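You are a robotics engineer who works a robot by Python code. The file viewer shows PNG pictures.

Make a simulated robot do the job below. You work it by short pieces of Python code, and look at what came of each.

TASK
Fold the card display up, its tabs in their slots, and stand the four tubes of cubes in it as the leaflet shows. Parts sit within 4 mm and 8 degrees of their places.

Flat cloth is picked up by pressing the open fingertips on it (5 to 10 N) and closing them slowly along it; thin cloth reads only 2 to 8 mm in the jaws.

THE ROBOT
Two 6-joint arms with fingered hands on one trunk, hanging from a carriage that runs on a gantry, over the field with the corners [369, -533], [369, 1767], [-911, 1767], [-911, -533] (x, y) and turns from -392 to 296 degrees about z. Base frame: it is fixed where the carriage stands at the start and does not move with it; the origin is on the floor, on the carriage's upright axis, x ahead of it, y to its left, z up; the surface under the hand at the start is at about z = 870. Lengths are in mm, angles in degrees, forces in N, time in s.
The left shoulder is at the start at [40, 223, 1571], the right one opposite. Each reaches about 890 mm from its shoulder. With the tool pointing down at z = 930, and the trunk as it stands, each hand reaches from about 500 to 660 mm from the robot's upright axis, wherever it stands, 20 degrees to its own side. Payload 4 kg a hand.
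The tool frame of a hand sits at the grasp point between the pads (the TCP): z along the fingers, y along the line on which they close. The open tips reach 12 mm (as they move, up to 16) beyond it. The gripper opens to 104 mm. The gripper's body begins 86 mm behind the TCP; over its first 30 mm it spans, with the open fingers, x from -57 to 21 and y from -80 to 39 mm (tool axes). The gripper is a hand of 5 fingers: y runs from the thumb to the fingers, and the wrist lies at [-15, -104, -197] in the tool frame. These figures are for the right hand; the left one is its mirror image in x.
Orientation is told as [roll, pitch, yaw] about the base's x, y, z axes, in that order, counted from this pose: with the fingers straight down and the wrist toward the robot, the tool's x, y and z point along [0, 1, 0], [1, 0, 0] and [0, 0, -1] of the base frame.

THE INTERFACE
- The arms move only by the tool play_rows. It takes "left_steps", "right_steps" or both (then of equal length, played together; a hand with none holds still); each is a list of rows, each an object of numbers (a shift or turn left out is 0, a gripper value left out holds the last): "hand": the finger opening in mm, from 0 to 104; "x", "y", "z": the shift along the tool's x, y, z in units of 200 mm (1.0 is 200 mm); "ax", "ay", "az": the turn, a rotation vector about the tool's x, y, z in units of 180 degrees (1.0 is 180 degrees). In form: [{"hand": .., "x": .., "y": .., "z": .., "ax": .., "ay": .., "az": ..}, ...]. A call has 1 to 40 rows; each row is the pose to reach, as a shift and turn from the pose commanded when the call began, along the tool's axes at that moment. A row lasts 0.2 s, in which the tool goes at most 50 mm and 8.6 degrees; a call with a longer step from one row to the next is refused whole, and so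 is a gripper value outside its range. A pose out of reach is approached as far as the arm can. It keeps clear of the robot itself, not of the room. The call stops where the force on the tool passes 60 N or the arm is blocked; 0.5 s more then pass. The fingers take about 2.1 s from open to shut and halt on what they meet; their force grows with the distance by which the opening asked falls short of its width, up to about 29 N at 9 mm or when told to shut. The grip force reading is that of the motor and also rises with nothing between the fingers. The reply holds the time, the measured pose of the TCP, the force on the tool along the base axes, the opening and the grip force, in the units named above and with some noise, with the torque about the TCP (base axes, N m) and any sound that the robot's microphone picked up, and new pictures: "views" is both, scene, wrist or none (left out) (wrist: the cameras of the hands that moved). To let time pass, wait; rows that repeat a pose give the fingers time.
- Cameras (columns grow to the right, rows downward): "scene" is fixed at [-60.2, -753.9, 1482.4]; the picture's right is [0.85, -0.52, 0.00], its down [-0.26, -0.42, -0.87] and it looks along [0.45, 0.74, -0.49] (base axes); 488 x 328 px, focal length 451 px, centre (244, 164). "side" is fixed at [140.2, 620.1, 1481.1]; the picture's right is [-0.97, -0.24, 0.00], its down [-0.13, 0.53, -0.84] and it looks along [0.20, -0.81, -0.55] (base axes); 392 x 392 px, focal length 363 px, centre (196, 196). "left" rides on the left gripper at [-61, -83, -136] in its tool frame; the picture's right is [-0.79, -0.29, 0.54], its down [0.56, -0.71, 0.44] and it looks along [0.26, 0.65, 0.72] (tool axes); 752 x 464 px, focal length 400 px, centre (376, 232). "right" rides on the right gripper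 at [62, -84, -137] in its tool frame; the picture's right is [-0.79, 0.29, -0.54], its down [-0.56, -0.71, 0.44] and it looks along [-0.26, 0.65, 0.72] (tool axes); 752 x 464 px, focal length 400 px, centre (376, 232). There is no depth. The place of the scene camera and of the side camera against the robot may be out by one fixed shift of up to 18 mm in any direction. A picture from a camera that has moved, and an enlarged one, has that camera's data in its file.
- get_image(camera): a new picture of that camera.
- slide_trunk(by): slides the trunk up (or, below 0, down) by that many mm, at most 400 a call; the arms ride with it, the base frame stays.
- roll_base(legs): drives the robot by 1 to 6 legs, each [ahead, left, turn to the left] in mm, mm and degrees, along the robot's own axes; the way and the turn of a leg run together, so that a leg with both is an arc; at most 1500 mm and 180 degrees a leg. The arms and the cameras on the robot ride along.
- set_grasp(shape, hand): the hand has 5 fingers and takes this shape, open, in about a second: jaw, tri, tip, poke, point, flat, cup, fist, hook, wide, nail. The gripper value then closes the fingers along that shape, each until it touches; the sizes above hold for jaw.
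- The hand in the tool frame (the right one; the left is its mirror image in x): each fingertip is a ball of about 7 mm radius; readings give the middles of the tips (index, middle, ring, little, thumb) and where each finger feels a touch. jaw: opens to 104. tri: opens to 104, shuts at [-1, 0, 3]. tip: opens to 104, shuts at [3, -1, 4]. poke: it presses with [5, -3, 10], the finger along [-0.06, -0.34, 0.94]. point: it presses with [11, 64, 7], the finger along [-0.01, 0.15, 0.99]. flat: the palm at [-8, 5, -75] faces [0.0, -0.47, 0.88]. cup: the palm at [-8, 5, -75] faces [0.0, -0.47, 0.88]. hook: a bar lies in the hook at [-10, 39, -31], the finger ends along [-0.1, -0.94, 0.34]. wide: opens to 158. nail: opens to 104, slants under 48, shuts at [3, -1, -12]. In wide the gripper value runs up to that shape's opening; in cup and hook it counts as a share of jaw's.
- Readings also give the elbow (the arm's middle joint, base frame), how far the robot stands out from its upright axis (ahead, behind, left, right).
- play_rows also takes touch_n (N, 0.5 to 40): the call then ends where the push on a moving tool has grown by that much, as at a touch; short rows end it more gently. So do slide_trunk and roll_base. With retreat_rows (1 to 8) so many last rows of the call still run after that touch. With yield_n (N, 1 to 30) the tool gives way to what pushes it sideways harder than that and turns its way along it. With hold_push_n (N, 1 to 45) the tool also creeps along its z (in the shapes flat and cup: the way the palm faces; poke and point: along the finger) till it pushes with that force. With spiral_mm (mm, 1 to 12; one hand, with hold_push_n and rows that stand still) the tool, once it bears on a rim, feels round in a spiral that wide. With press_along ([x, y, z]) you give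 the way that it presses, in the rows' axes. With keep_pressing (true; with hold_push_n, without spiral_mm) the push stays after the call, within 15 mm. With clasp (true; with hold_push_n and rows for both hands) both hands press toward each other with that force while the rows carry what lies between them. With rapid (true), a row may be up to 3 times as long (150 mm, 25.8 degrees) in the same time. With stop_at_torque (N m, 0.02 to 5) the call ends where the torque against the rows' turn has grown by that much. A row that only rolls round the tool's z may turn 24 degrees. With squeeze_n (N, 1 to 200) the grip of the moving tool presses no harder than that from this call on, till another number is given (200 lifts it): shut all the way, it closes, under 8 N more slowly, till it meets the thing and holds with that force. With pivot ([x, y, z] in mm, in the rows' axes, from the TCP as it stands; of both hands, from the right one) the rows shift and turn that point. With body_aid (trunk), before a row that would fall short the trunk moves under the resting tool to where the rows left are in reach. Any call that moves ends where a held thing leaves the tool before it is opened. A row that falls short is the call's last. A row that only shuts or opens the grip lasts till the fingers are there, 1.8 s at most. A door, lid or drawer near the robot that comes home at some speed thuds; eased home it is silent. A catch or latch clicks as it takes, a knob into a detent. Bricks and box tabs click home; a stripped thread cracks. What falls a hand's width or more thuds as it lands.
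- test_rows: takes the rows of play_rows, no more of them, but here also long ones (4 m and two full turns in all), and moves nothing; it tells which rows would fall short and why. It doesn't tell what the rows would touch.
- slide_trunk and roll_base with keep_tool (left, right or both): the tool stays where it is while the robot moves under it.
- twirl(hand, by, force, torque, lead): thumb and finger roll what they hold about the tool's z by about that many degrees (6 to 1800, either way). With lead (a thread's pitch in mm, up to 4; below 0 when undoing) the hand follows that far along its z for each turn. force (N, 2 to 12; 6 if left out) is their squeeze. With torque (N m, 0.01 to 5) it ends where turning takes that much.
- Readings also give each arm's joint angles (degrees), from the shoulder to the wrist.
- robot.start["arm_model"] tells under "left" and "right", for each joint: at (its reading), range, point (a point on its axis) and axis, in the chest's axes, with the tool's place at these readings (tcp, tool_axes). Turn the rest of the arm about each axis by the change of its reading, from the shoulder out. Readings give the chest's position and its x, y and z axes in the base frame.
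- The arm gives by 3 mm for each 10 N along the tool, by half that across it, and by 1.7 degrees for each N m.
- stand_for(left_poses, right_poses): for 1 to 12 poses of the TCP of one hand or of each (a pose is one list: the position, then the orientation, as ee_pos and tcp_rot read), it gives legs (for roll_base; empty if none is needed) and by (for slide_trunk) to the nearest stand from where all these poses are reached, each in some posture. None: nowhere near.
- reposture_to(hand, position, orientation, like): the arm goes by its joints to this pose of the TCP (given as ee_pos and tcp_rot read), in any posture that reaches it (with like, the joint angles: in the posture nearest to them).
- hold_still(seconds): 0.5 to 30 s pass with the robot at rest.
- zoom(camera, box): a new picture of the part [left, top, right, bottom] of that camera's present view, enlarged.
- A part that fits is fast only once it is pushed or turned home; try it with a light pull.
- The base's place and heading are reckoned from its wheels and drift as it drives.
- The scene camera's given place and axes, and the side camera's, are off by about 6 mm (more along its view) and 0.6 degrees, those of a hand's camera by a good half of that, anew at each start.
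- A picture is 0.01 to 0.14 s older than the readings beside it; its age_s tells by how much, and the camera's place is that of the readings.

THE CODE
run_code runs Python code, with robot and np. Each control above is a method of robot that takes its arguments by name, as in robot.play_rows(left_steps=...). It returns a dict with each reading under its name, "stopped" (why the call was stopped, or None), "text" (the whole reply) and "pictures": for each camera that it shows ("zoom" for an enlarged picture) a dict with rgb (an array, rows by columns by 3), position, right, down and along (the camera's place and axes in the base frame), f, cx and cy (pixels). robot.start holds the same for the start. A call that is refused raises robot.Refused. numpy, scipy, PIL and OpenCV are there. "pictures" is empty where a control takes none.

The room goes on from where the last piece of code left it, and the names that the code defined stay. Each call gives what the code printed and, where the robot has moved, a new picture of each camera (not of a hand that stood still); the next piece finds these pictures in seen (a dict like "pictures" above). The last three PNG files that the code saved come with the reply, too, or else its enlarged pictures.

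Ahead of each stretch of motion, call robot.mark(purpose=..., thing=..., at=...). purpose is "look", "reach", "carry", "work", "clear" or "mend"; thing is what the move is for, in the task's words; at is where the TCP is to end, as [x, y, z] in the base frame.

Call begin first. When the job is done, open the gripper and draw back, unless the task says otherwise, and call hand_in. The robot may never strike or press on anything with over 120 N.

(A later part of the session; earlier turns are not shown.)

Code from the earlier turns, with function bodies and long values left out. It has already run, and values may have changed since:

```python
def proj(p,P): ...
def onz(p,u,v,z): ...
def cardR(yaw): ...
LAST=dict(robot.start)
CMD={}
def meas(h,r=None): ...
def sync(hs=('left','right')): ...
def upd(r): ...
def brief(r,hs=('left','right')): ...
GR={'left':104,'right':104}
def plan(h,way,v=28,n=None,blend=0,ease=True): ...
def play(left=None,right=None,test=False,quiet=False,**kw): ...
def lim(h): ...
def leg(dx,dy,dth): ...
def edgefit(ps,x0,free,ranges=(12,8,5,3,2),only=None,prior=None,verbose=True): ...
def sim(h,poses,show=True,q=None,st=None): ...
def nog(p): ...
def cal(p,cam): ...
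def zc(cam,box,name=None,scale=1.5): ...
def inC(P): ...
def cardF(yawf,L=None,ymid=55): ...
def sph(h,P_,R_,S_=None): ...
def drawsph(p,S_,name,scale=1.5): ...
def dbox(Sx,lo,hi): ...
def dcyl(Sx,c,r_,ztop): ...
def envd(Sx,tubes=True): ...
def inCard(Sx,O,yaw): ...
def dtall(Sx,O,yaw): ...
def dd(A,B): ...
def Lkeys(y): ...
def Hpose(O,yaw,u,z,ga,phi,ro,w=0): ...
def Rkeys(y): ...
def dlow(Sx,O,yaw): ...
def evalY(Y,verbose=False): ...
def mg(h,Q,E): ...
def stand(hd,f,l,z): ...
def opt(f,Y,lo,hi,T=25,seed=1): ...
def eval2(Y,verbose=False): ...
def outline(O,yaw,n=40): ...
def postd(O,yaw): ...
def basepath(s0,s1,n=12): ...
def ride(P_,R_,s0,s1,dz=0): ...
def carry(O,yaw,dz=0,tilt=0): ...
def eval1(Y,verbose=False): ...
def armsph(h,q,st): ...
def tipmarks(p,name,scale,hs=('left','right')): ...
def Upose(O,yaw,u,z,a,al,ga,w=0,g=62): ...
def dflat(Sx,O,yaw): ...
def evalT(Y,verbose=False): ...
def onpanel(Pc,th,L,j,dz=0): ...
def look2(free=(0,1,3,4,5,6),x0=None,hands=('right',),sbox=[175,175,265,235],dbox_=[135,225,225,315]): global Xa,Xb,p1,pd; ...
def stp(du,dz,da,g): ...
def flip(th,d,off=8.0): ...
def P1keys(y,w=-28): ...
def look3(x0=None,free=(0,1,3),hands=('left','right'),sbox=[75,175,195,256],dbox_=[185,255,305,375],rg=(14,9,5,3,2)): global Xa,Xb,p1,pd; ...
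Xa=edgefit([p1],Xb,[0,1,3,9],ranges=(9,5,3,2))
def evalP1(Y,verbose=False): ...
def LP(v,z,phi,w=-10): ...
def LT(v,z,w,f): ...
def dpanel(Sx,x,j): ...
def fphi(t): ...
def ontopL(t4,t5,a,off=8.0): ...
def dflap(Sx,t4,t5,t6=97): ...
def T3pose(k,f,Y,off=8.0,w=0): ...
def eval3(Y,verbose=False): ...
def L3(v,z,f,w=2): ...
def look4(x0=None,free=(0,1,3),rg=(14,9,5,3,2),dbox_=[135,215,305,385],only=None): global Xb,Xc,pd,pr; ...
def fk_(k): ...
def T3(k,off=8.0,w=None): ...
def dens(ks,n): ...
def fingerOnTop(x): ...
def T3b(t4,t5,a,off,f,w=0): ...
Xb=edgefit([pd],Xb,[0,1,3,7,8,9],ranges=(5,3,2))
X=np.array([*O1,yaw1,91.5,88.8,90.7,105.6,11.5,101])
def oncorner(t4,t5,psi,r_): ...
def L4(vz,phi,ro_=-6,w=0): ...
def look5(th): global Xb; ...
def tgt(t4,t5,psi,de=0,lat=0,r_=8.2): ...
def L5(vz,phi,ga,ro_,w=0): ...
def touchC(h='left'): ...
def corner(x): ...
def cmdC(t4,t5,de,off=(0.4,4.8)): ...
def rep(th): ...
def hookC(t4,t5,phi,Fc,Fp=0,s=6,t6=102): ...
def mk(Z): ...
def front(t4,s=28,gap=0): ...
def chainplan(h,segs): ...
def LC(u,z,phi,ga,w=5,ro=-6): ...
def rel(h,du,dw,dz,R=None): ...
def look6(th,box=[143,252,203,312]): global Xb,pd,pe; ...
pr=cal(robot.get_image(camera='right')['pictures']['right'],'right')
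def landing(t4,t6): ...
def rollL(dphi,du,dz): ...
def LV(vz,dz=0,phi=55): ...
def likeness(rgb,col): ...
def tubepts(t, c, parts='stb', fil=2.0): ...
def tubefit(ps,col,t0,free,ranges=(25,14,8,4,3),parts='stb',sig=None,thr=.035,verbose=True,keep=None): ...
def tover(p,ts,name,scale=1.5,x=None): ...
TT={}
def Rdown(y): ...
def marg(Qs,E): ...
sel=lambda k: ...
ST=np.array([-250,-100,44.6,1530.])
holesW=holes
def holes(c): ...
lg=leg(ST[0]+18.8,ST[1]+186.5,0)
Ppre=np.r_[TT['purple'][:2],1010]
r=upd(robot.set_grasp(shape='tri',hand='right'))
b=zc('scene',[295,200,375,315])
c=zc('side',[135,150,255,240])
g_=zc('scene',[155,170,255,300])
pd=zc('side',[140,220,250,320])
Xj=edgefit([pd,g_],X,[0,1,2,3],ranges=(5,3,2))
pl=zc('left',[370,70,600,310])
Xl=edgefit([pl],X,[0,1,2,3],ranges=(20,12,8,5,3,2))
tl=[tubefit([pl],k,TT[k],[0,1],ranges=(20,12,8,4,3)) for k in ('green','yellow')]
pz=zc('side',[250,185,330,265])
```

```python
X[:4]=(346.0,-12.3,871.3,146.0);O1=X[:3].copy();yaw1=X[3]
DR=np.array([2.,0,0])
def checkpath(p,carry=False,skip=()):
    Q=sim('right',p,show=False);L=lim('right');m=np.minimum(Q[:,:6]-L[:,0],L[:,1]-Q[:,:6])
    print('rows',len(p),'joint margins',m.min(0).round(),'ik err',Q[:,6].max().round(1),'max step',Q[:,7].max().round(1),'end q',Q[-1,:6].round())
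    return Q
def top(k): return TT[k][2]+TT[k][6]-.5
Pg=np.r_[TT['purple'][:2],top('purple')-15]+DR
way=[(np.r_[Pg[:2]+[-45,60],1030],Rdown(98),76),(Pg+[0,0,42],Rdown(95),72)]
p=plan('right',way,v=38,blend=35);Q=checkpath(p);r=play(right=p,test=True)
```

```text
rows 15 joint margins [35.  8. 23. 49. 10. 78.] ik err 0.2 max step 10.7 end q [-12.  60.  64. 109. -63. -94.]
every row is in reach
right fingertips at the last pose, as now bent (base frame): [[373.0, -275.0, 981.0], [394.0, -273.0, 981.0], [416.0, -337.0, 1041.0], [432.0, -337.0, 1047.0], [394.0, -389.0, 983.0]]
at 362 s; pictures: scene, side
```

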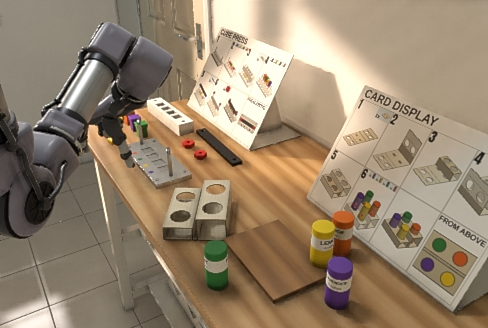

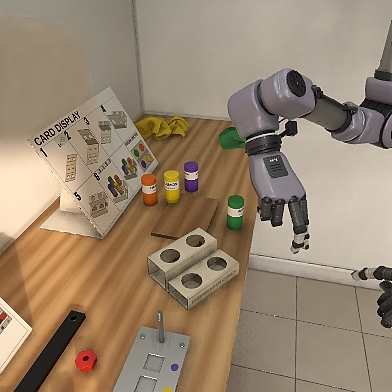

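```python
robot.mark(purpose='reach',thing='purple tube of cubes',at=Pg.tolist())
r=play(right=p)
def inTool(P,h='right'):
    P_,R_=meas(h);return R_.T@(np.asarray(P)-P_)
def seeTube(k,t0=None,parts='stb'):
    global pr
    t0=(TT[k] if t0 is None else t0).copy();pr=cal(robot.get_image(camera='right')['pictures']['right'],'right')
    t=tubefit([pr],k,t0,[0,1],ranges=(20,12,8,4,3),parts=parts);t3=tubefit([pr],k,t,[0,1,2],ranges=(4,3),parts=parts);tover(pr,[t3],'r.png',1.4);print('tool',inTool(t[:3]).round(1),inTool(t3[:3]).round(1));return t,t3
t,t3=seeTube('purple');print(LAST['right_fingertips'])
for cam,nm in (('scene','s.png'),('side','d.png')):
    p0=cal(seen[cam],cam);u=proj(p0,Pg+[0,0,15]);hw=42 if cam=='scene' else 32;pz=zc(cam,[int(u[0]-hw),int(u[1]-hw),int(u[0]+hw),int(u[1]+hw)]);tipmarks(pz,nm,2,('right',))
```

```text
right off target [ 3.2 -1.4 -1.6] 0.5
t 365.1 stopped: None
  right [390.5, -332.1, 983.6] [-0.3, 0.0, 95.4] F [-0.1, -0.5, -1.1] M [0.01, -0.01, 0.0] w 74.0 gf 0.1 q [-10.9, 59.4, 0.0, 62.4, 108.0, -63.4, -94.7]
  | right joints allow a turn about the tool's z of: [40.0, -50.0]
  | robot x, y, heading: [-251.8, -97.6, 44.2]
  | chest position: [-248.7, -100.5, 1528.7]
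purple [378.4, -328.0, 870.7, 0.0, 0.0, 21.3, 88.1] n [7] inl 3
purple [370.2, -340.3, 889.7, 0.0, 0.0, 21.3, 88.1] n [3] inl 3
tool [ 12.2   5.2 112.9] [21.5 -6.2 93.8]
[[9.3, 42.7, 4.3], [-10.0, 42.7, 3.7], [-26.3, -7.3, -54.7], [-42.1, -9.9, -62.3], [-0.4, -44.0, 3.1]]
at 365 s; pictures: scene, right, side, r.png, s.png, d.png
```

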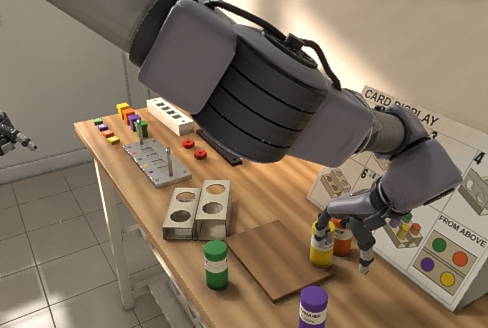

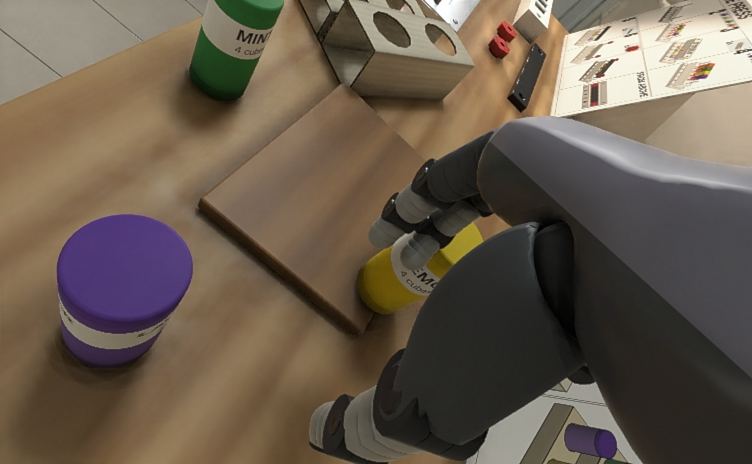

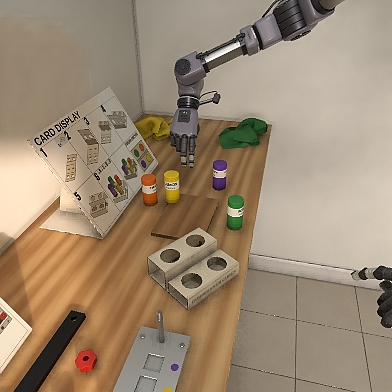

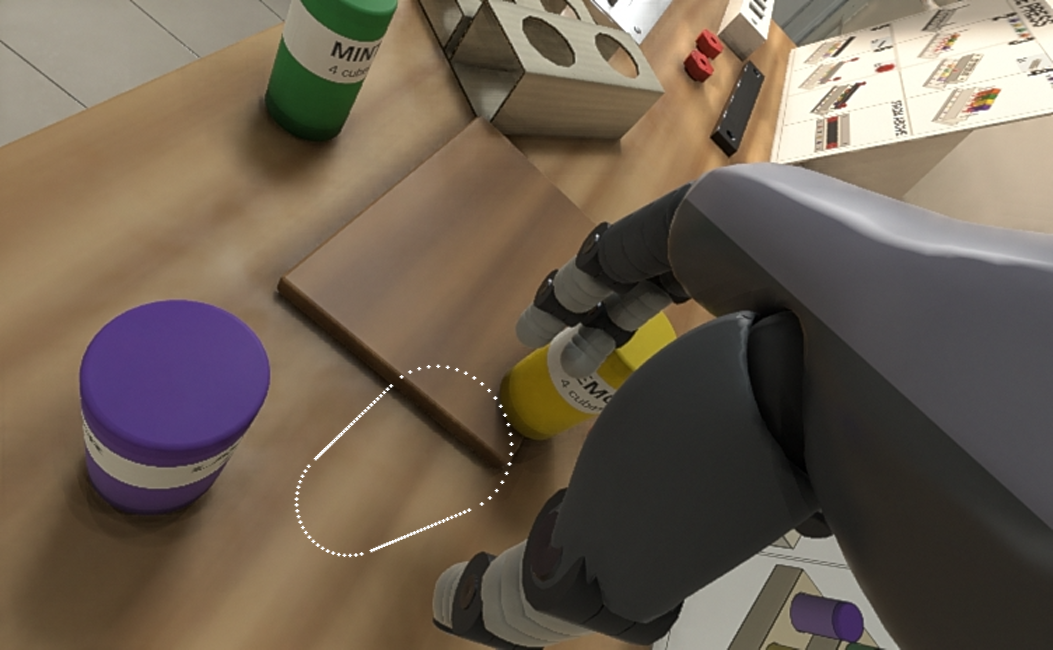

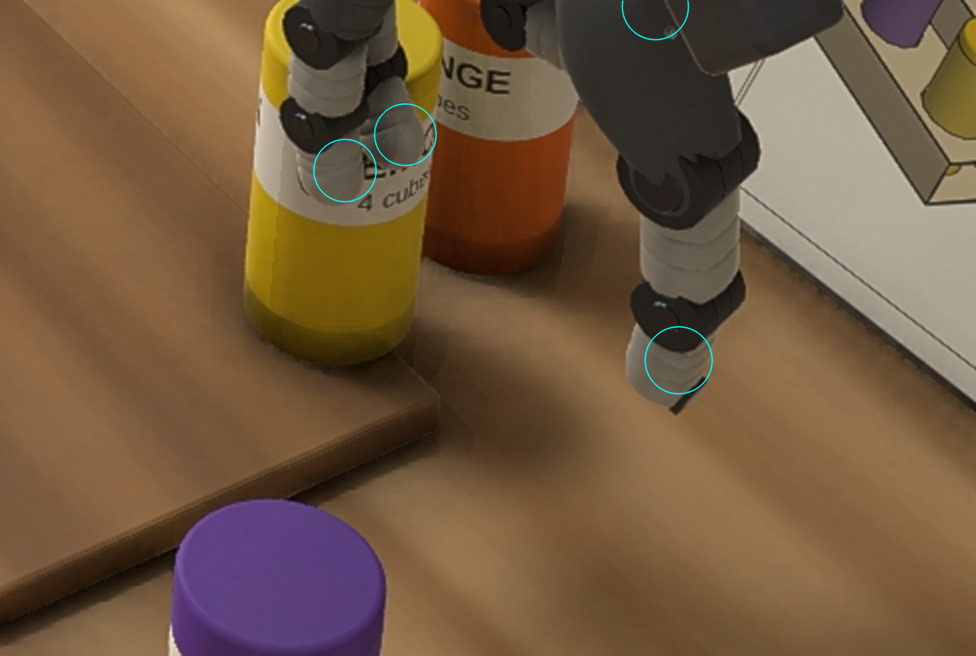

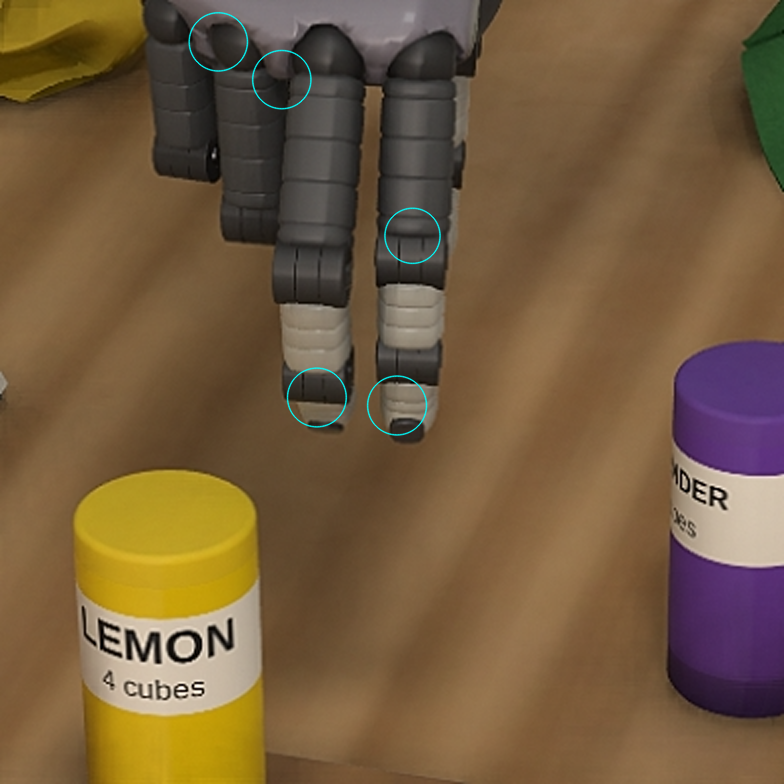

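```python
print([l for l in r['text'].split('\n') if 'heard' in l or 'touch' in l])
c=zc('side',[135,150,255,240]);b=zc('scene',[280,210,360,327]);g_=zc('scene',[155,170,255,300])
ps0=cal(seen['side'],'side');P0=onz(ps0,219.5,163.5,958);print(P0)
t=TT['purple'].copy();t[:2]=P0[:2];told=TT['purple'].copy()
t=tubefit([c],'purple',t,[0,1],ranges=(25,14,8,4,3));t=tubefit([c,b],'purple',t,[0,1,2],ranges=(8,4,3));TT['purple']=t;print('moved',(t-told)[:2].round(1))
for k in ('yellow','orange','green'): tubefit([c],k,TT[k],[0,1],ranges=(8,4,3))
edgefit([g_],X,[0,1,3],ranges=(5,3,2))
t,t3=seeTube('purple');tover(c,TT.values(),'c.png',2)
print('green via wrist');tubefit([pr],'green',TT['green'],[0,1],ranges=(14,8,4,3))
```

```text
[]
[ 303.1 -358.4  958. ]
purple [302.1, -362.2, 870.7, 0.0, 0.0, 21.3, 88.1] n [108] inl 104
purple [302.1, -361.9, 870.7, 0.0, 0.0, 21.3, 88.1] n [108, 73] inl 168
moved [-83.2 -31.2]
yellow [420.9, -244.0, 882.4, 0.0, 0.0, 21.3, 88.1] n [92] inl 87
orange [485.7, -229.1, 870.4, 0.0, 0.0, 21.3, 88.1] n [94] inl 87
green [225.1, -176.0, 870.6, 0.0, 0.0, 21.3, 88.1] n [108] inl 104
fit [345.6, -12.0, 871.3, 146.0, 91.7, 89.0, 89.5, 91.4, 88.2, 91.6] n 468 inl 440
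purple [304.4, -361.2, 870.7, 0.0, 0.0, 21.3, 88.1] n [99] inl 84
purple [304.3, -361.0, 869.9, 0.0, 0.0, 21.3, 88.1] n [99] inl 82
tool [ 89.  -20.8 112.4] [ 89.1 -20.6 113.3]
green via wrist
green [226.7, -172.4, 870.6, 0.0, 0.0, 21.3, 88.1] n [59] inl 53
at 365 s; pictures: r.png, c.png
```

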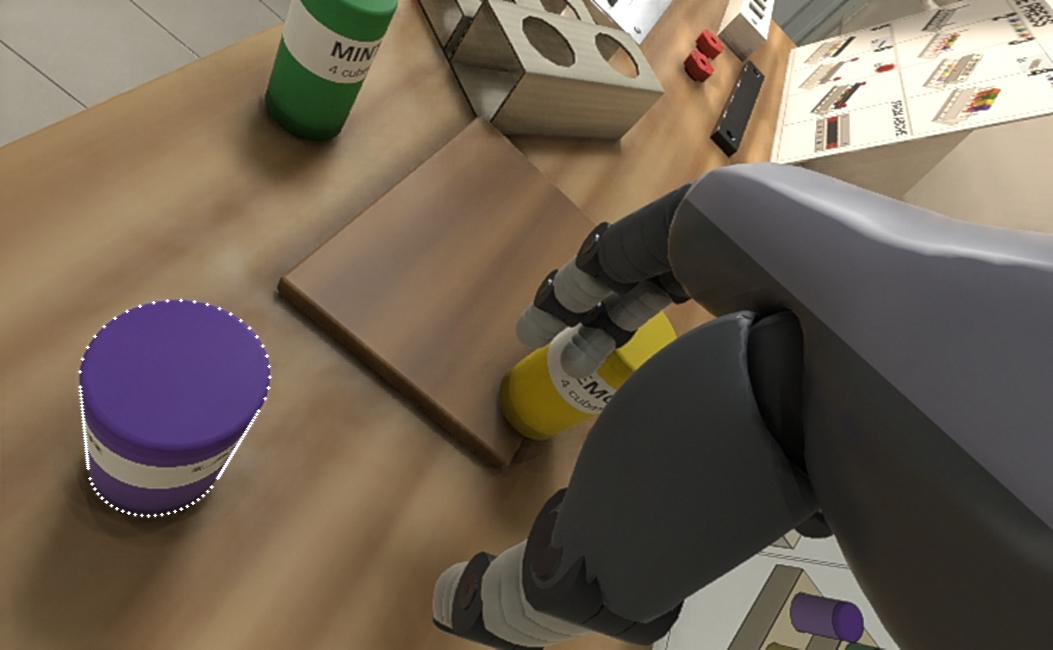

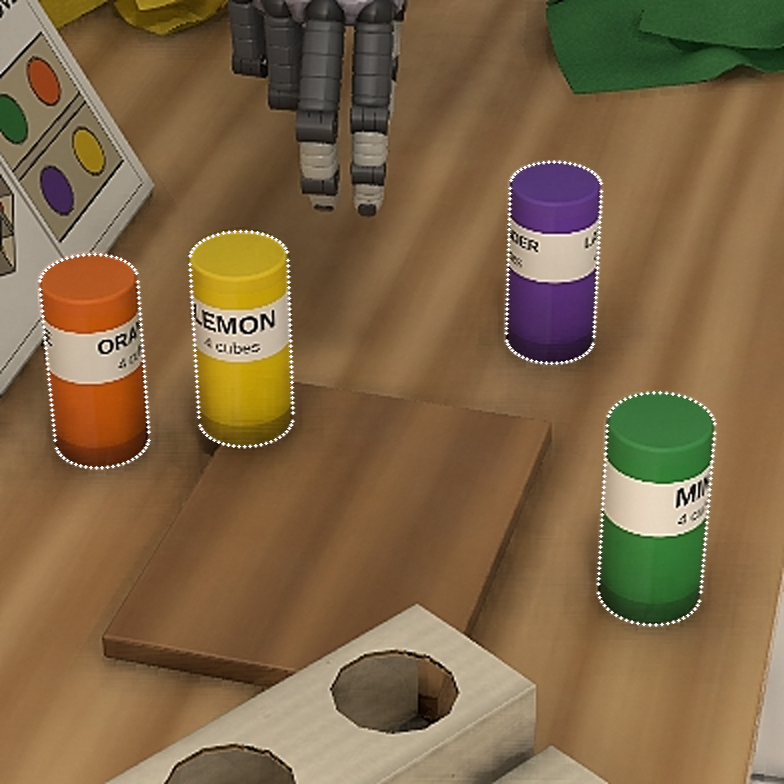

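```python
DR=np.array([2.3,.8,0]);AE=np.array([3.0,-1.4,-1.6])
for y_ in (90,100,110,120):
    Pg=np.r_[TT['purple'][:2],top('purple')-15]+DR
    q=sim('right',[(Pg+[0,0,45],Rdown(y_),0),(Pg,Rdown(y_),0),(Pg+[0,0,110],Rdown(y_),0)],show=False);print(y_,q[1].round(),q[2].round())
```

```text
90 [-33.  62.  74. 123. -45. -98.   0.  21.] [ -65.  102.   75.  163.  -40. -135.   94.   40.]
100 [ -28.   61.   71.  117.  -55. -104.    0.   17.] [ -53.   92.   80.  151.  -45. -122.  111.   34.]
110 [ -22.   58.   68.  111.  -64. -110.    0.   14.] [ -53.   92.   80.  155.  -50. -125.   87.   44.]
120 [ -17.   56.   65.  105.  -72. -116.    0.   12.] [ -61.   99.   78.  163.  -52. -136.   22.   58.]
at 365 s; pictures: none, as the robot has not moved
```

```python
HO=holesW(X)
for y_ in (100,110,120):
    sv0=CMD['right']
    pa=plan('right',[(Pg+[8,3,46]-AE,Rdown(y_),72),(Pg-AE,Rdown(y_),72)],v=22,blend=14)
    CMD['right']=(pa[-1][0],pa[-1][1])
    pb=plan('right',[(Pg+[0,5,32],Rdown(y_),72),(np.r_[300,-130,1022],Rdown(105),72),(np.r_[HO['purple'][:2]+[2,-25],1022],Rdown(100),72),(np.r_[HO['purple'][:2],990],Rdown(100),72)],v=34,blend=20)
    CMD['right']=sv0;Q=checkpath(pa+pb);print(Q[:,:6].round().astype(int).T)
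```

```text
rows 25 joint margins [29. 20. 42. 35. 34. 68.] ik err 0.2 max step 8.6 end q [ 13.   9.  86.  39. -78. -57.]
[[ -14  -18  -26  -34  -37  -32  -30  -29  -31  -34  -35  -34  -30  -26  -22  -17  -12   -7   -3    1    4    8   11   12   13]
 [  61   63   66   70   71   65   62   61   63   67   69   68   66   62   58   52   47   40   34   27   21   16   11    9    9]
 [  65   68   73   77   78   75   73   72   74   78   83   89   93   97   99  101  102  102  102  100   99   96   91   87   86]
 [ 110  114  120  127  129  123  119  118  120  124  122  115  107   98   90   83   77   70   64   57   51   46   41   40   39]
 [ -62  -59  -55  -50  -48  -51  -53  -54  -52  -49  -46  -45  -46  -49  -54  -59  -65  -70  -74  -77  -80  -81  -80  -79  -78]
 [ -94  -95  -97 -101 -104 -103 -103 -104 -103 -102  -97  -89  -81  -74  -68  -63  -60  -57  -55  -54  -53  -53  -55  -57  -57]]
rows 25 joint margins [35. 20. 42. 43. 34. 63.] ik err 0.2 max step 8.0 end q [ 13.   9.  86.  39. -78. -57.]
[[ -13  -17  -23  -29  -31  -27  -25  -24  -25  -29  -30  -29  -27  -24  -20  -16  -12   -7   -3    1    4    8   11   12   13]
 [  61   62   65   68   68   63   60   59   61   64   66   66   64   61   57   52   47   40   34   27   21   16   11    9    9]
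 [  65   67   71   75   76   73   70   69   71   75   81   87   91   95   98  100  102  102  102  100   99   96   91   87   86]
 [ 110  112  116  121  121  116  113  112  114  117  117  112  105   98   91   84   77   70   64   57   51   46   41   40   39]
 [ -62  -62  -60  -58  -58  -61  -62  -63  -62  -59  -55  -53  -53  -54  -57  -61  -65  -70  -74  -77  -80  -81  -80  -79  -78]
 [ -94  -97 -100 -105 -108 -108 -109 -109 -109 -107 -101  -93  -85  -78  -71  -65  -60  -57  -55  -54  -53  -53  -55  -57  -57]]
rows 27 joint margins [40. 20. 42. 49. 34. 57.] ik err 0.2 max step 8.2 end q [ 13.   9.  86.  39. -78. -57.]
[[ -12  -14  -17  -19  -22  -25  -25  -22  -20  -19  -20  -24  -26  -25  -24  -22  -19  -15  -12   -7   -3    1    4    8   11   12   13]
 [  60   61   62   63   65   66   65   60   58   57   58   62   64   63   62   60   56   52   47   40   34   27   21   16   11    9    9]
 [  64   65   67   69   71   74   74   70   68   67   69   73   79   85   90   94   97  100  102  102  102  100   99   96   91   87   86]
 [ 109  110  112  113  114  115  114  109  106  105  107  110  111  108  103   98   91   84   77   70   64   57   51   46   41   40   39]
 [ -63  -64  -65  -65  -66  -66  -67  -69  -71  -71  -70  -68  -64  -61  -59  -59  -60  -62  -65  -70  -74  -77  -80  -81  -80  -79  -78]
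 [ -94  -97 -100 -103 -107 -110 -112 -113 -115 -115 -114 -112 -105  -98  -90  -81  -73  -66  -60  -57  -55  -54  -53  -53  -55  -57  -57]]
at 365 s; pictures: none, as the robot has not moved
```

```python
pa=plan('right',[(Pg+[8,3,46]-AE,Rdown(110),72),(Pg+[0,0,25]-AE,Rdown(110),72),(Pg-AE,Rdown(110),72)],v=20,blend=10)
robot.mark(purpose='reach',thing='purple tube of cubes',at=Pg.tolist())
r=play(right=pa+[pa[-1]])
t,t3=seeTube('purple',TT['purple']+np.r_[DR,0,0,0,0]);print(LAST['right_fingertips'])
c=zc('side',[185,135,255,200]);tubefit([c],'purple',TT['purple'],[0,1],ranges=(8,4,3));tipmarks(c,'d.png',2,('right',))
```

```text
right off target [ 1.5 -2.1 -1.4] 0.1
t 367.9 stopped: None
  right [302.9, -361.8, 943.5] [0.1, 0.0, 110.1] F [0.3, 0.1, 0.0] M [-0.02, -0.01, 0.04] w 74.0 gf 0.1 q [-22.9, 58.6, 0.0, 67.9, 111.5, -63.4, -109.8]
  | right joints allow a turn about the tool's z of: [50.0, -90.0]
  | robot x, y, heading: [-251.8, -97.6, 44.2]
  | chest position: [-248.7, -100.6, 1528.7]
purple [305.8, -361.2, 870.7, 0.0, 0.0, 21.3, 88.1] n [77] inl 67
purple [305.8, -361.2, 870.6, 0.0, 0.0, 21.3, 88.1] n [77] inl 67
tool [-3.  -0.5 72.8] [-3.1 -0.4 72.9]
[[9.3, 42.7, 4.3], [-10.0, 42.7, 3.7], [-26.3, -7.3, -54.7], [-42.1, -9.9, -62.3], [-0.4, -44.0, 3.1]]
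purple [302.0, -361.8, 870.7, 0.0, 0.0, 21.3, 88.1] n [73] inl 69
at 368 s; pictures: scene, right, side, r.png, d.png
```

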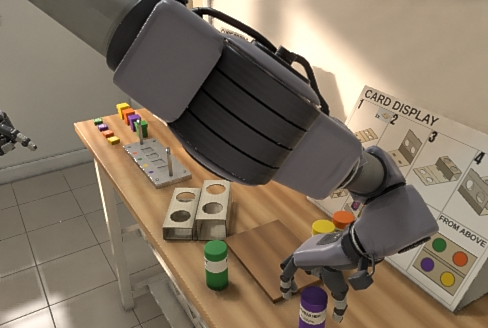

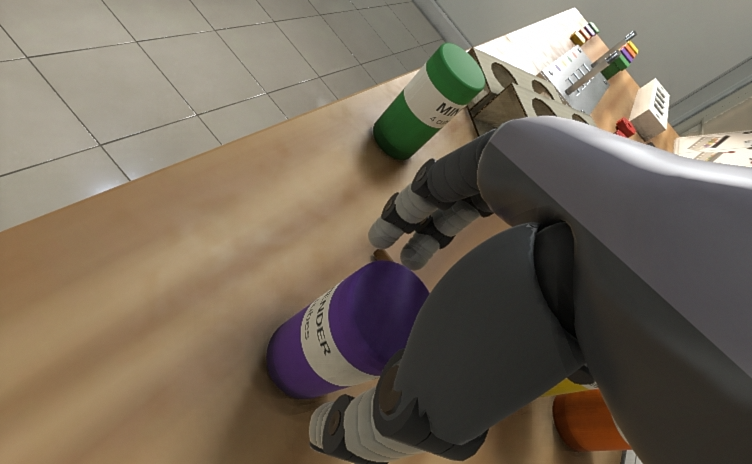

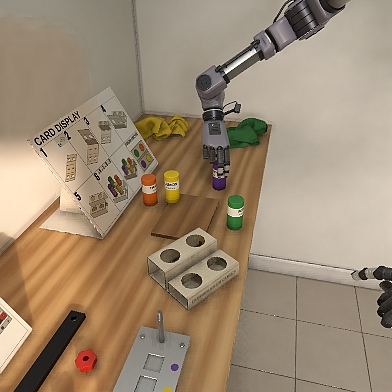

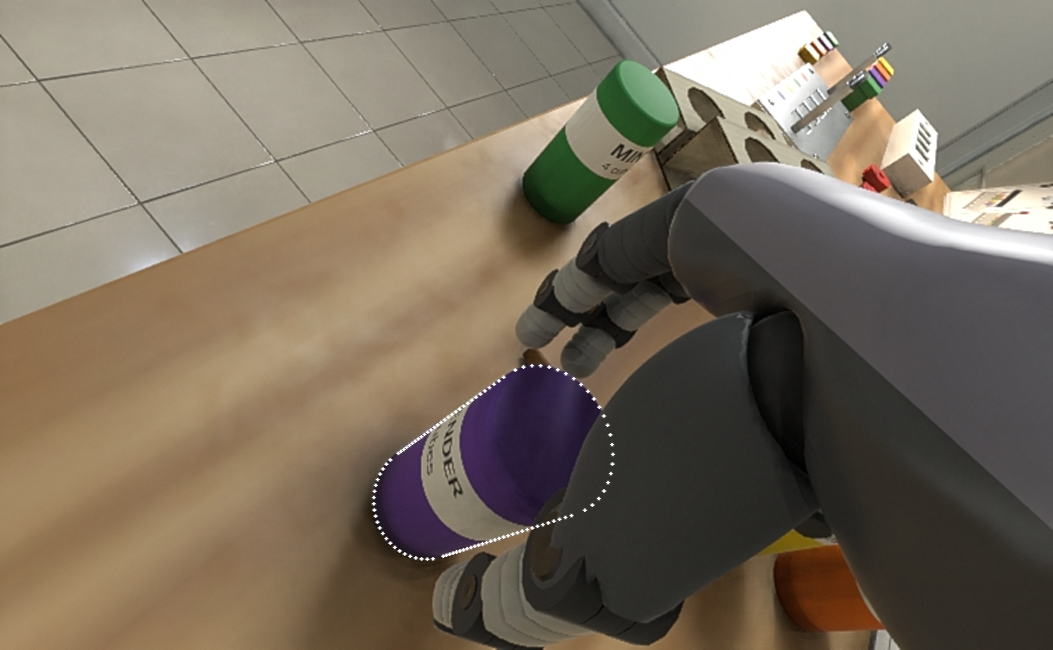

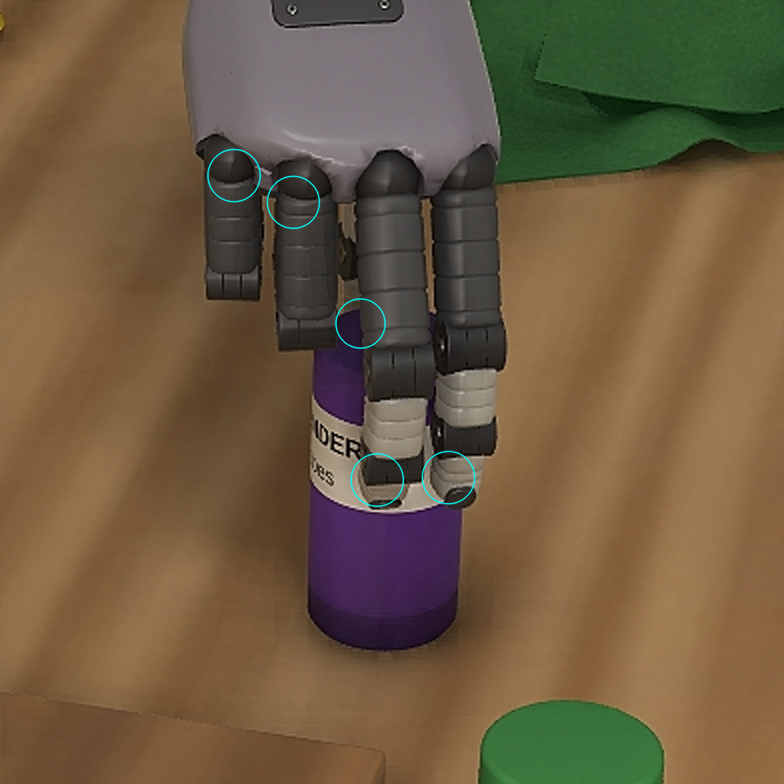

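```python
P_,R_=CMD['right'];P2=P_+R_@np.array([-1.7,0,0])
r=play(right=[(P2,R_,58),(P2,R_,20),(P2,R_,20),(P2,R_,20)],squeeze_n=10)
print(LAST['right_fingertips'])
def tubepose(k,t0,cams=('side','scene','right'),free=(0,1,2,3,4),rg=(14,8,4,3),half=None,parts='stb',keep=None,show=True):
    ps=[]
    for cam in cams:
        if cam in('side','scene','left'):
            p0=cal(robot.get_image(camera=cam)['pictures'][cam],cam);u=proj(p0,t0[:3]+[0,0,35]);d=(t0[:3]-p0['position'])@p0['along'];hw=p0['f']*(half or 75)/d;H,W=p0['rgb'].shape[:2]
            ps.append(zc(cam,[int(max(u[0]-hw,0)),int(max(u[1]-hw,0)),int(min(u[0]+hw,W)),int(min(u[1]+hw,H))]))
        else: ps.append(cal(robot.get_image(camera=cam)['pictures'][cam],cam))
    return ps
ps=tubepose('purple',TT['purple'])
ta=tubefit(ps[:2],'purple',TT['purple'],[0,1,2,3,4],ranges=(8,4,3));tb=tubefit(ps[2:],'purple',TT['purple']+np.r_[DR,0,0,0,0],[0,1,2,3,4],ranges=(8,4,3))
tover(ps[0],[ta],'d.png',1.5);tover(ps[2],[tb],'r.png',1.3);print(inTool(tb[:3]).round(1))
```

```text
right off target [0.8 0.3 0.1] 0.1
t 369.9 stopped: None
  right [303.8, -358.9, 945.0] [0.1, 0.0, 110.1] F [-0.5, -0.1, 0.9] M [0.06, -0.02, -0.02] w 35.8 gf 9.9 q [-22.5, 58.6, 0.0, 67.8, 111.3, -63.6, -109.6]
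  | left_mean force: [0.04, 0.0, -0.14]
  | right_mean force: [0.01, 0.01, -0.26]
  | right_touch: [[6.9, 19.2, 4.5], [-8.9, 18.4, 3.9], -, -, [1.2, -21.7, 2.8]]
  | right joints allow a turn about the tool's z of: [50.0, -90.0]
  | robot x, y, heading: [-251.8, -97.6, 44.2]
  | chest position: [-248.7, -100.5, 1528.7]
[[8.3, 23.5, 3.7], [-10.4, 21.7, 3.0], [-26.8, -7.3, -62.9], [-41.7, -8.5, -67.1], [0.7, -26.5, 2.4]]
purple [300.9, -362.5, 870.6, 0.4, 0.8, 21.3, 88.1] n [88, 67] inl 140
purple [304.3, -360.1, 868.4, 0.8, 1.8, 21.3, 88.1] n [70] inl 63
[-0.2 -1.3 76.6]
at 370 s; pictures: scene, right, side, d.png, r.png
```

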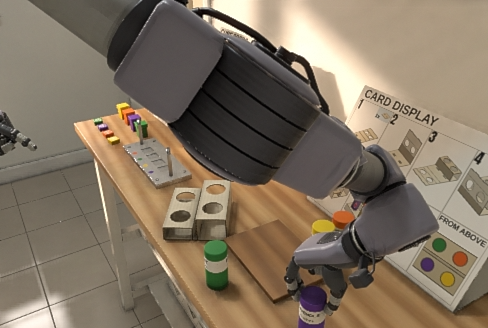

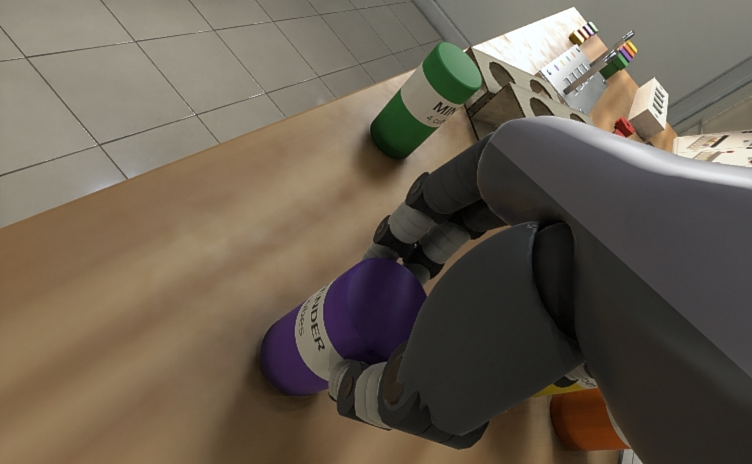

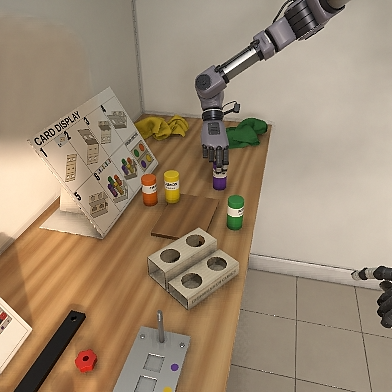

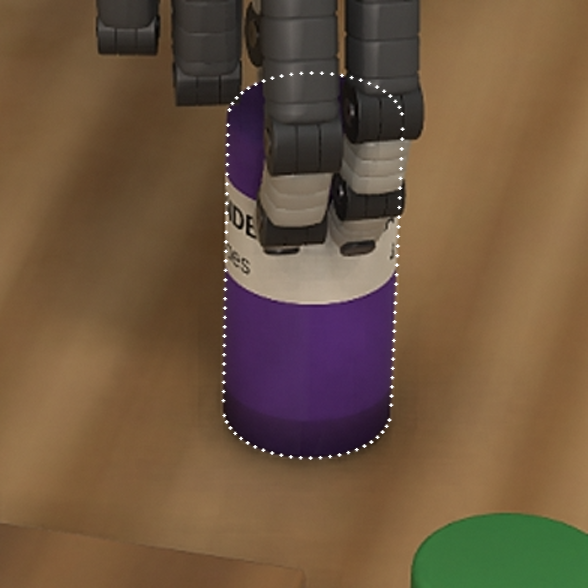

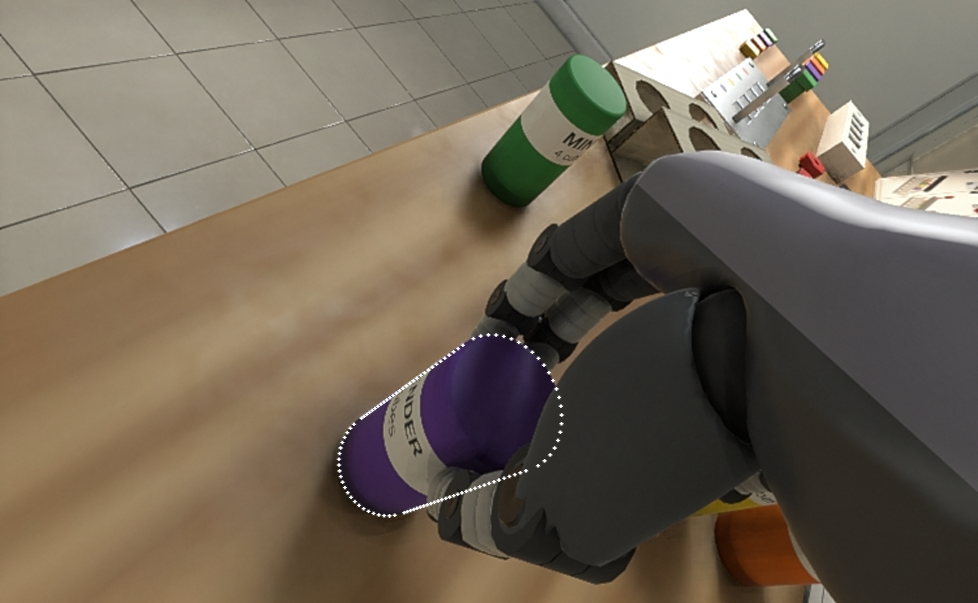

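```python
P0_=CMD['right'][0];Ph=np.r_[HO['purple'][:2],0]+DR-[1.5,-.5,0]
pb=nog(plan('right',[(P0_+[0,4,34],Rdown(110),20),(np.r_[300,-130,1024],Rdown(105),20),(Ph+[2,-22,1022],Rdown(100),20),(Ph+[0,0,988],Rdown(100),20)],v=30,blend=18));Q=checkpath(pb)
for x in pb[-9:]: c_=inC(x[0]);print(c_.round(),end=' ')
robot.mark(purpose='carry',thing='purple tube of cubes',at=(Ph+[0,0,947]).tolist())
r=play(right=pb+[pb[-1]])
def align(k,t0=None,cams=('side','scene','left'),x0=None,nm=True):
    global ps,Xa,ta
    P_,R_=meas('right');t0=np.r_[P_-DR+R_@[0,-1,74.5],0,0,21.3,88.1] if t0 is None else t0
    ps=tubepose(k,t0,cams=cams,half=85);out=[]
    for p,cam in zip(ps,cams):
        xc=edgefit([p],X if x0 is None else x0,[0,1],ranges=(8,5,3,2),verbose=False);q=dict(p);q['position']=p['position']-np.r_[xc[:2]-X[:2],0];out.append(q);print(cam,'card shift',(xc[:2]-X[:2]).round(1))
    ps=out;return t0
t0=align('purple')
for p,n in zip(ps,'abc'): tover(p,[t0],n+'.png',1.5,X)
```

```text
rows 19 joint margins [34. 19. 42. 45. 33. 63.] ik err 0.1 max step 7.2 end q [ 13.   8.  85.  39. -77. -58.]
[-10. 101. 152.] [  9.  78. 152.] [ 28.  55. 152.] [ 47.  32. 151.] [ 65.   9. 151.] [ 84. -14. 150.] [ 97. -30. 136.] [103. -37. 121.] [105. -40. 117.] right off target [ 2.6 -0.5 -0.3] 0.3
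t 374.1 stopped: None
  right [283.9, 78.8, 987.7] [-0.1, 0.2, 100.2] F [-0.4, 0.4, -0.8] M [0.0, 0.01, -0.01] w 35.8 gf 9.9 q [12.9, 9.0, 0.0, 84.8, 39.7, -77.3, -58.1]
  | right_touch: [[5.8, 20.2, 3.1], [-8.5, 18.0, 4.2], -, -, [1.0, -22.3, 3.0]]
  | right joints allow a turn about the tool's z of: [90.0, -90.0]
  | robot x, y, heading: [-251.8, -97.6, 44.2]
  | chest position: [-248.7, -100.5, 1528.7]
side card shift [ 0.2 -0.1]
scene card shift [-0.2  0.4]
left card shift [ 0.7 -1. ]
at 374 s; pictures: scene, right, side, a.png, b.png, c.png
```

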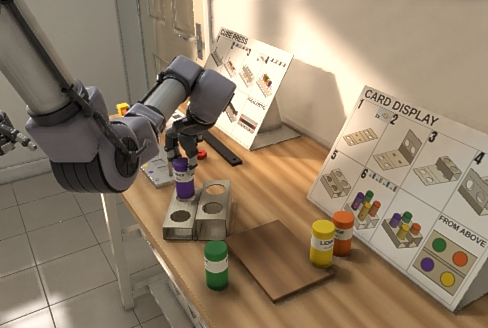

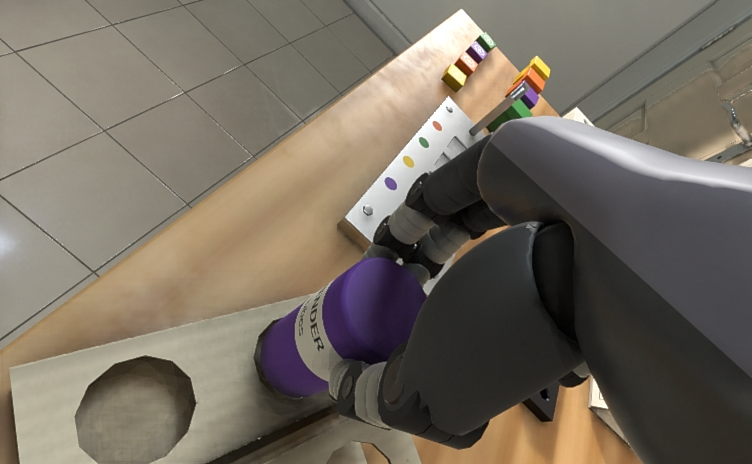

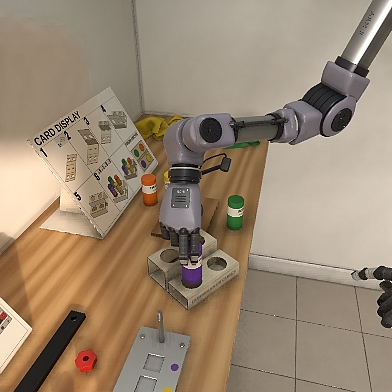

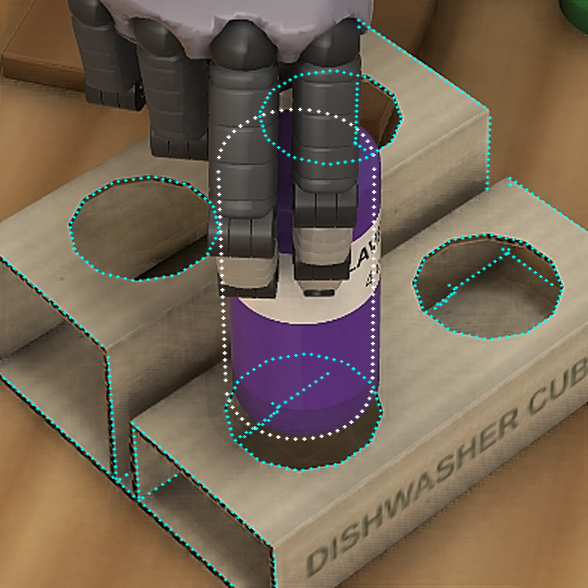

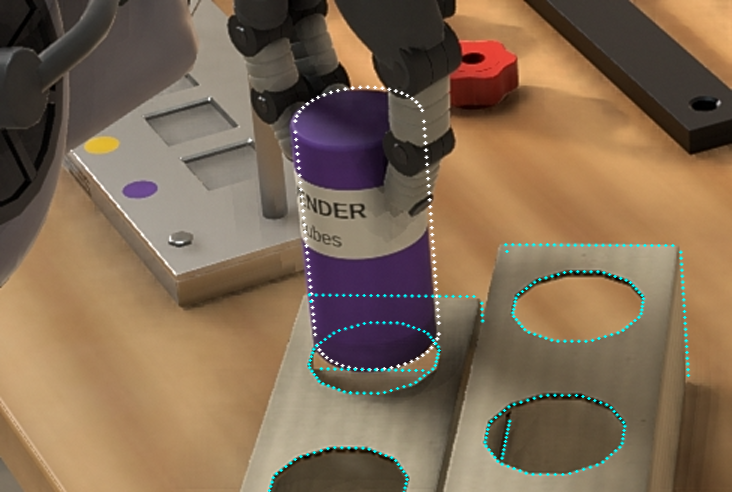

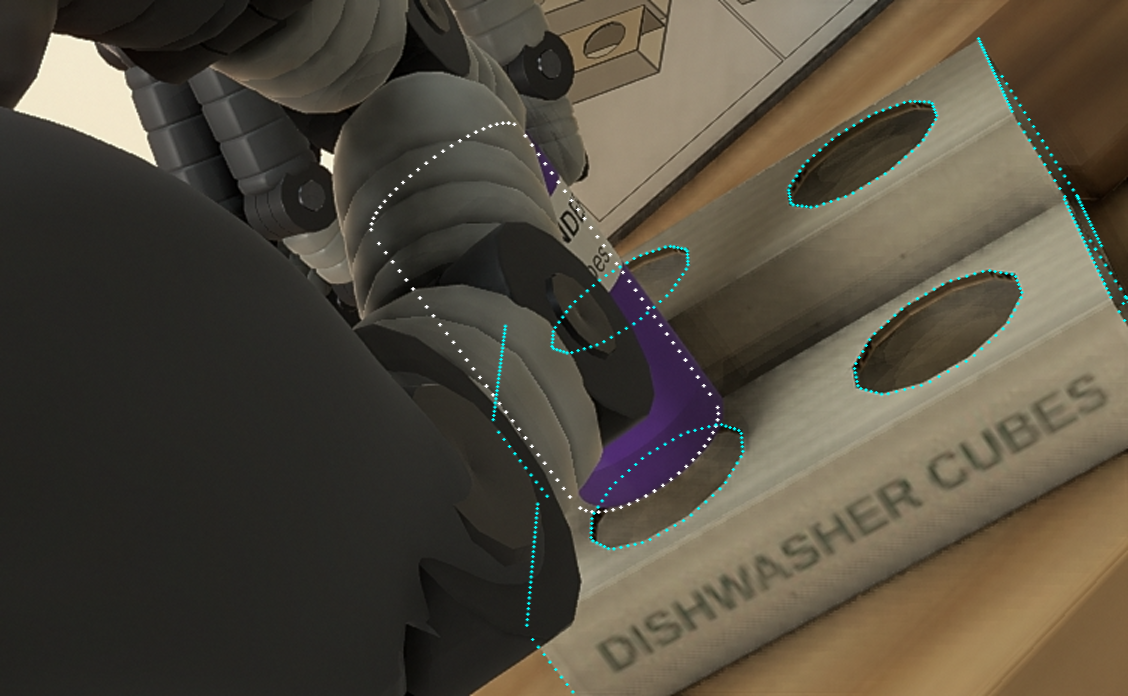

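```python
def wristcard(x0=None,only=(0,1,2,3,4,5,6)):
    p=cal(robot.get_image(camera='right')['pictures']['right'],'right');x=X.copy();x[:3]+=DR+[1,0,0]
    xc=edgefit([p],x,[0,1,2,3],ranges=(14,8,5,3,2),prior=np.array([3,3,1,1.])*2)
    # move the camera so that the card lies at X
    Q=cardR(X[3]-xc[3]);q=dict(p);q['position']=X[:3]+Q@(p['position']-xc[:3])
    for k in ('right','down','along'): q[k]=Q@p[k]
    return q
def report(k,t):
    h=holesW(X)[k];ax=np.array([np.tan(np.radians(t[3])),np.tan(np.radians(t[4]))]);e=t[:2]-h[:2]
    print('  bottom - hole',e.round(1),'in card u,w',(cardR(X[3]).T@np.r_[e,0])[:2].round(1),'gap',round(t[2]-h[2]-1.5,1),'tilt',t[3:5].round(1));return e
pw=wristcard();k='purple'
for nm,pp in (('side+scene',ps[:2]),('3 cams',ps),('wrist',[pw]),('all',ps+[pw])):
    print(nm);t=tubefit(pp,k,t0,[0,1,2,3,4],ranges=(14,8,4,3),thr=.06);report(k,t)
tover(pw,[t],'r.png',1.4,X);tover(ps[0],[t],'a.png',1.5,X);tover(ps[2],[t],'c.png',1.3,X)
```

```text
fit [348.4, -12.5, 873.8, 145.9, 91.7, 89.0, 89.5, 91.4, 88.2, 91.6] n 158 inl 140
side+scene
purple [280.2, 75.5, 913.8, -0.0, 0.4, 21.3, 88.1] n [65, 76] inl 122
  bottom - hole [-0.3 -2.5] in card u,w [-1.1  2.2] gap 8.8 tilt [-0.   0.4]
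3 cams
purple [280.2, 75.2, 913.6, -0.1, 0.8, 21.3, 88.1] n [65, 77, 45] inl 167
  bottom - hole [-0.3 -2.7] in card u,w [-1.3  2.4] gap 8.7 tilt [-0.1  0.8]
wrist
purple [281.5, 77.6, 903.1, 1.3, 6.7, 21.3, 88.1] n [77] inl 58
  bottom - hole [ 1.  -0.3] in card u,w [-1.1 -0.3] gap -1.8 tilt [1.3 6.7]
all
purple [280.2, 75.3, 913.5, 0.0, 0.5, 21.3, 88.1] n [65, 77, 45, 68] inl 226
  bottom - hole [-0.3 -2.6] in card u,w [-1.3  2.3] gap 8.6 tilt [0.  0.5]
at 374 s; pictures: r.png, a.png, c.png
```

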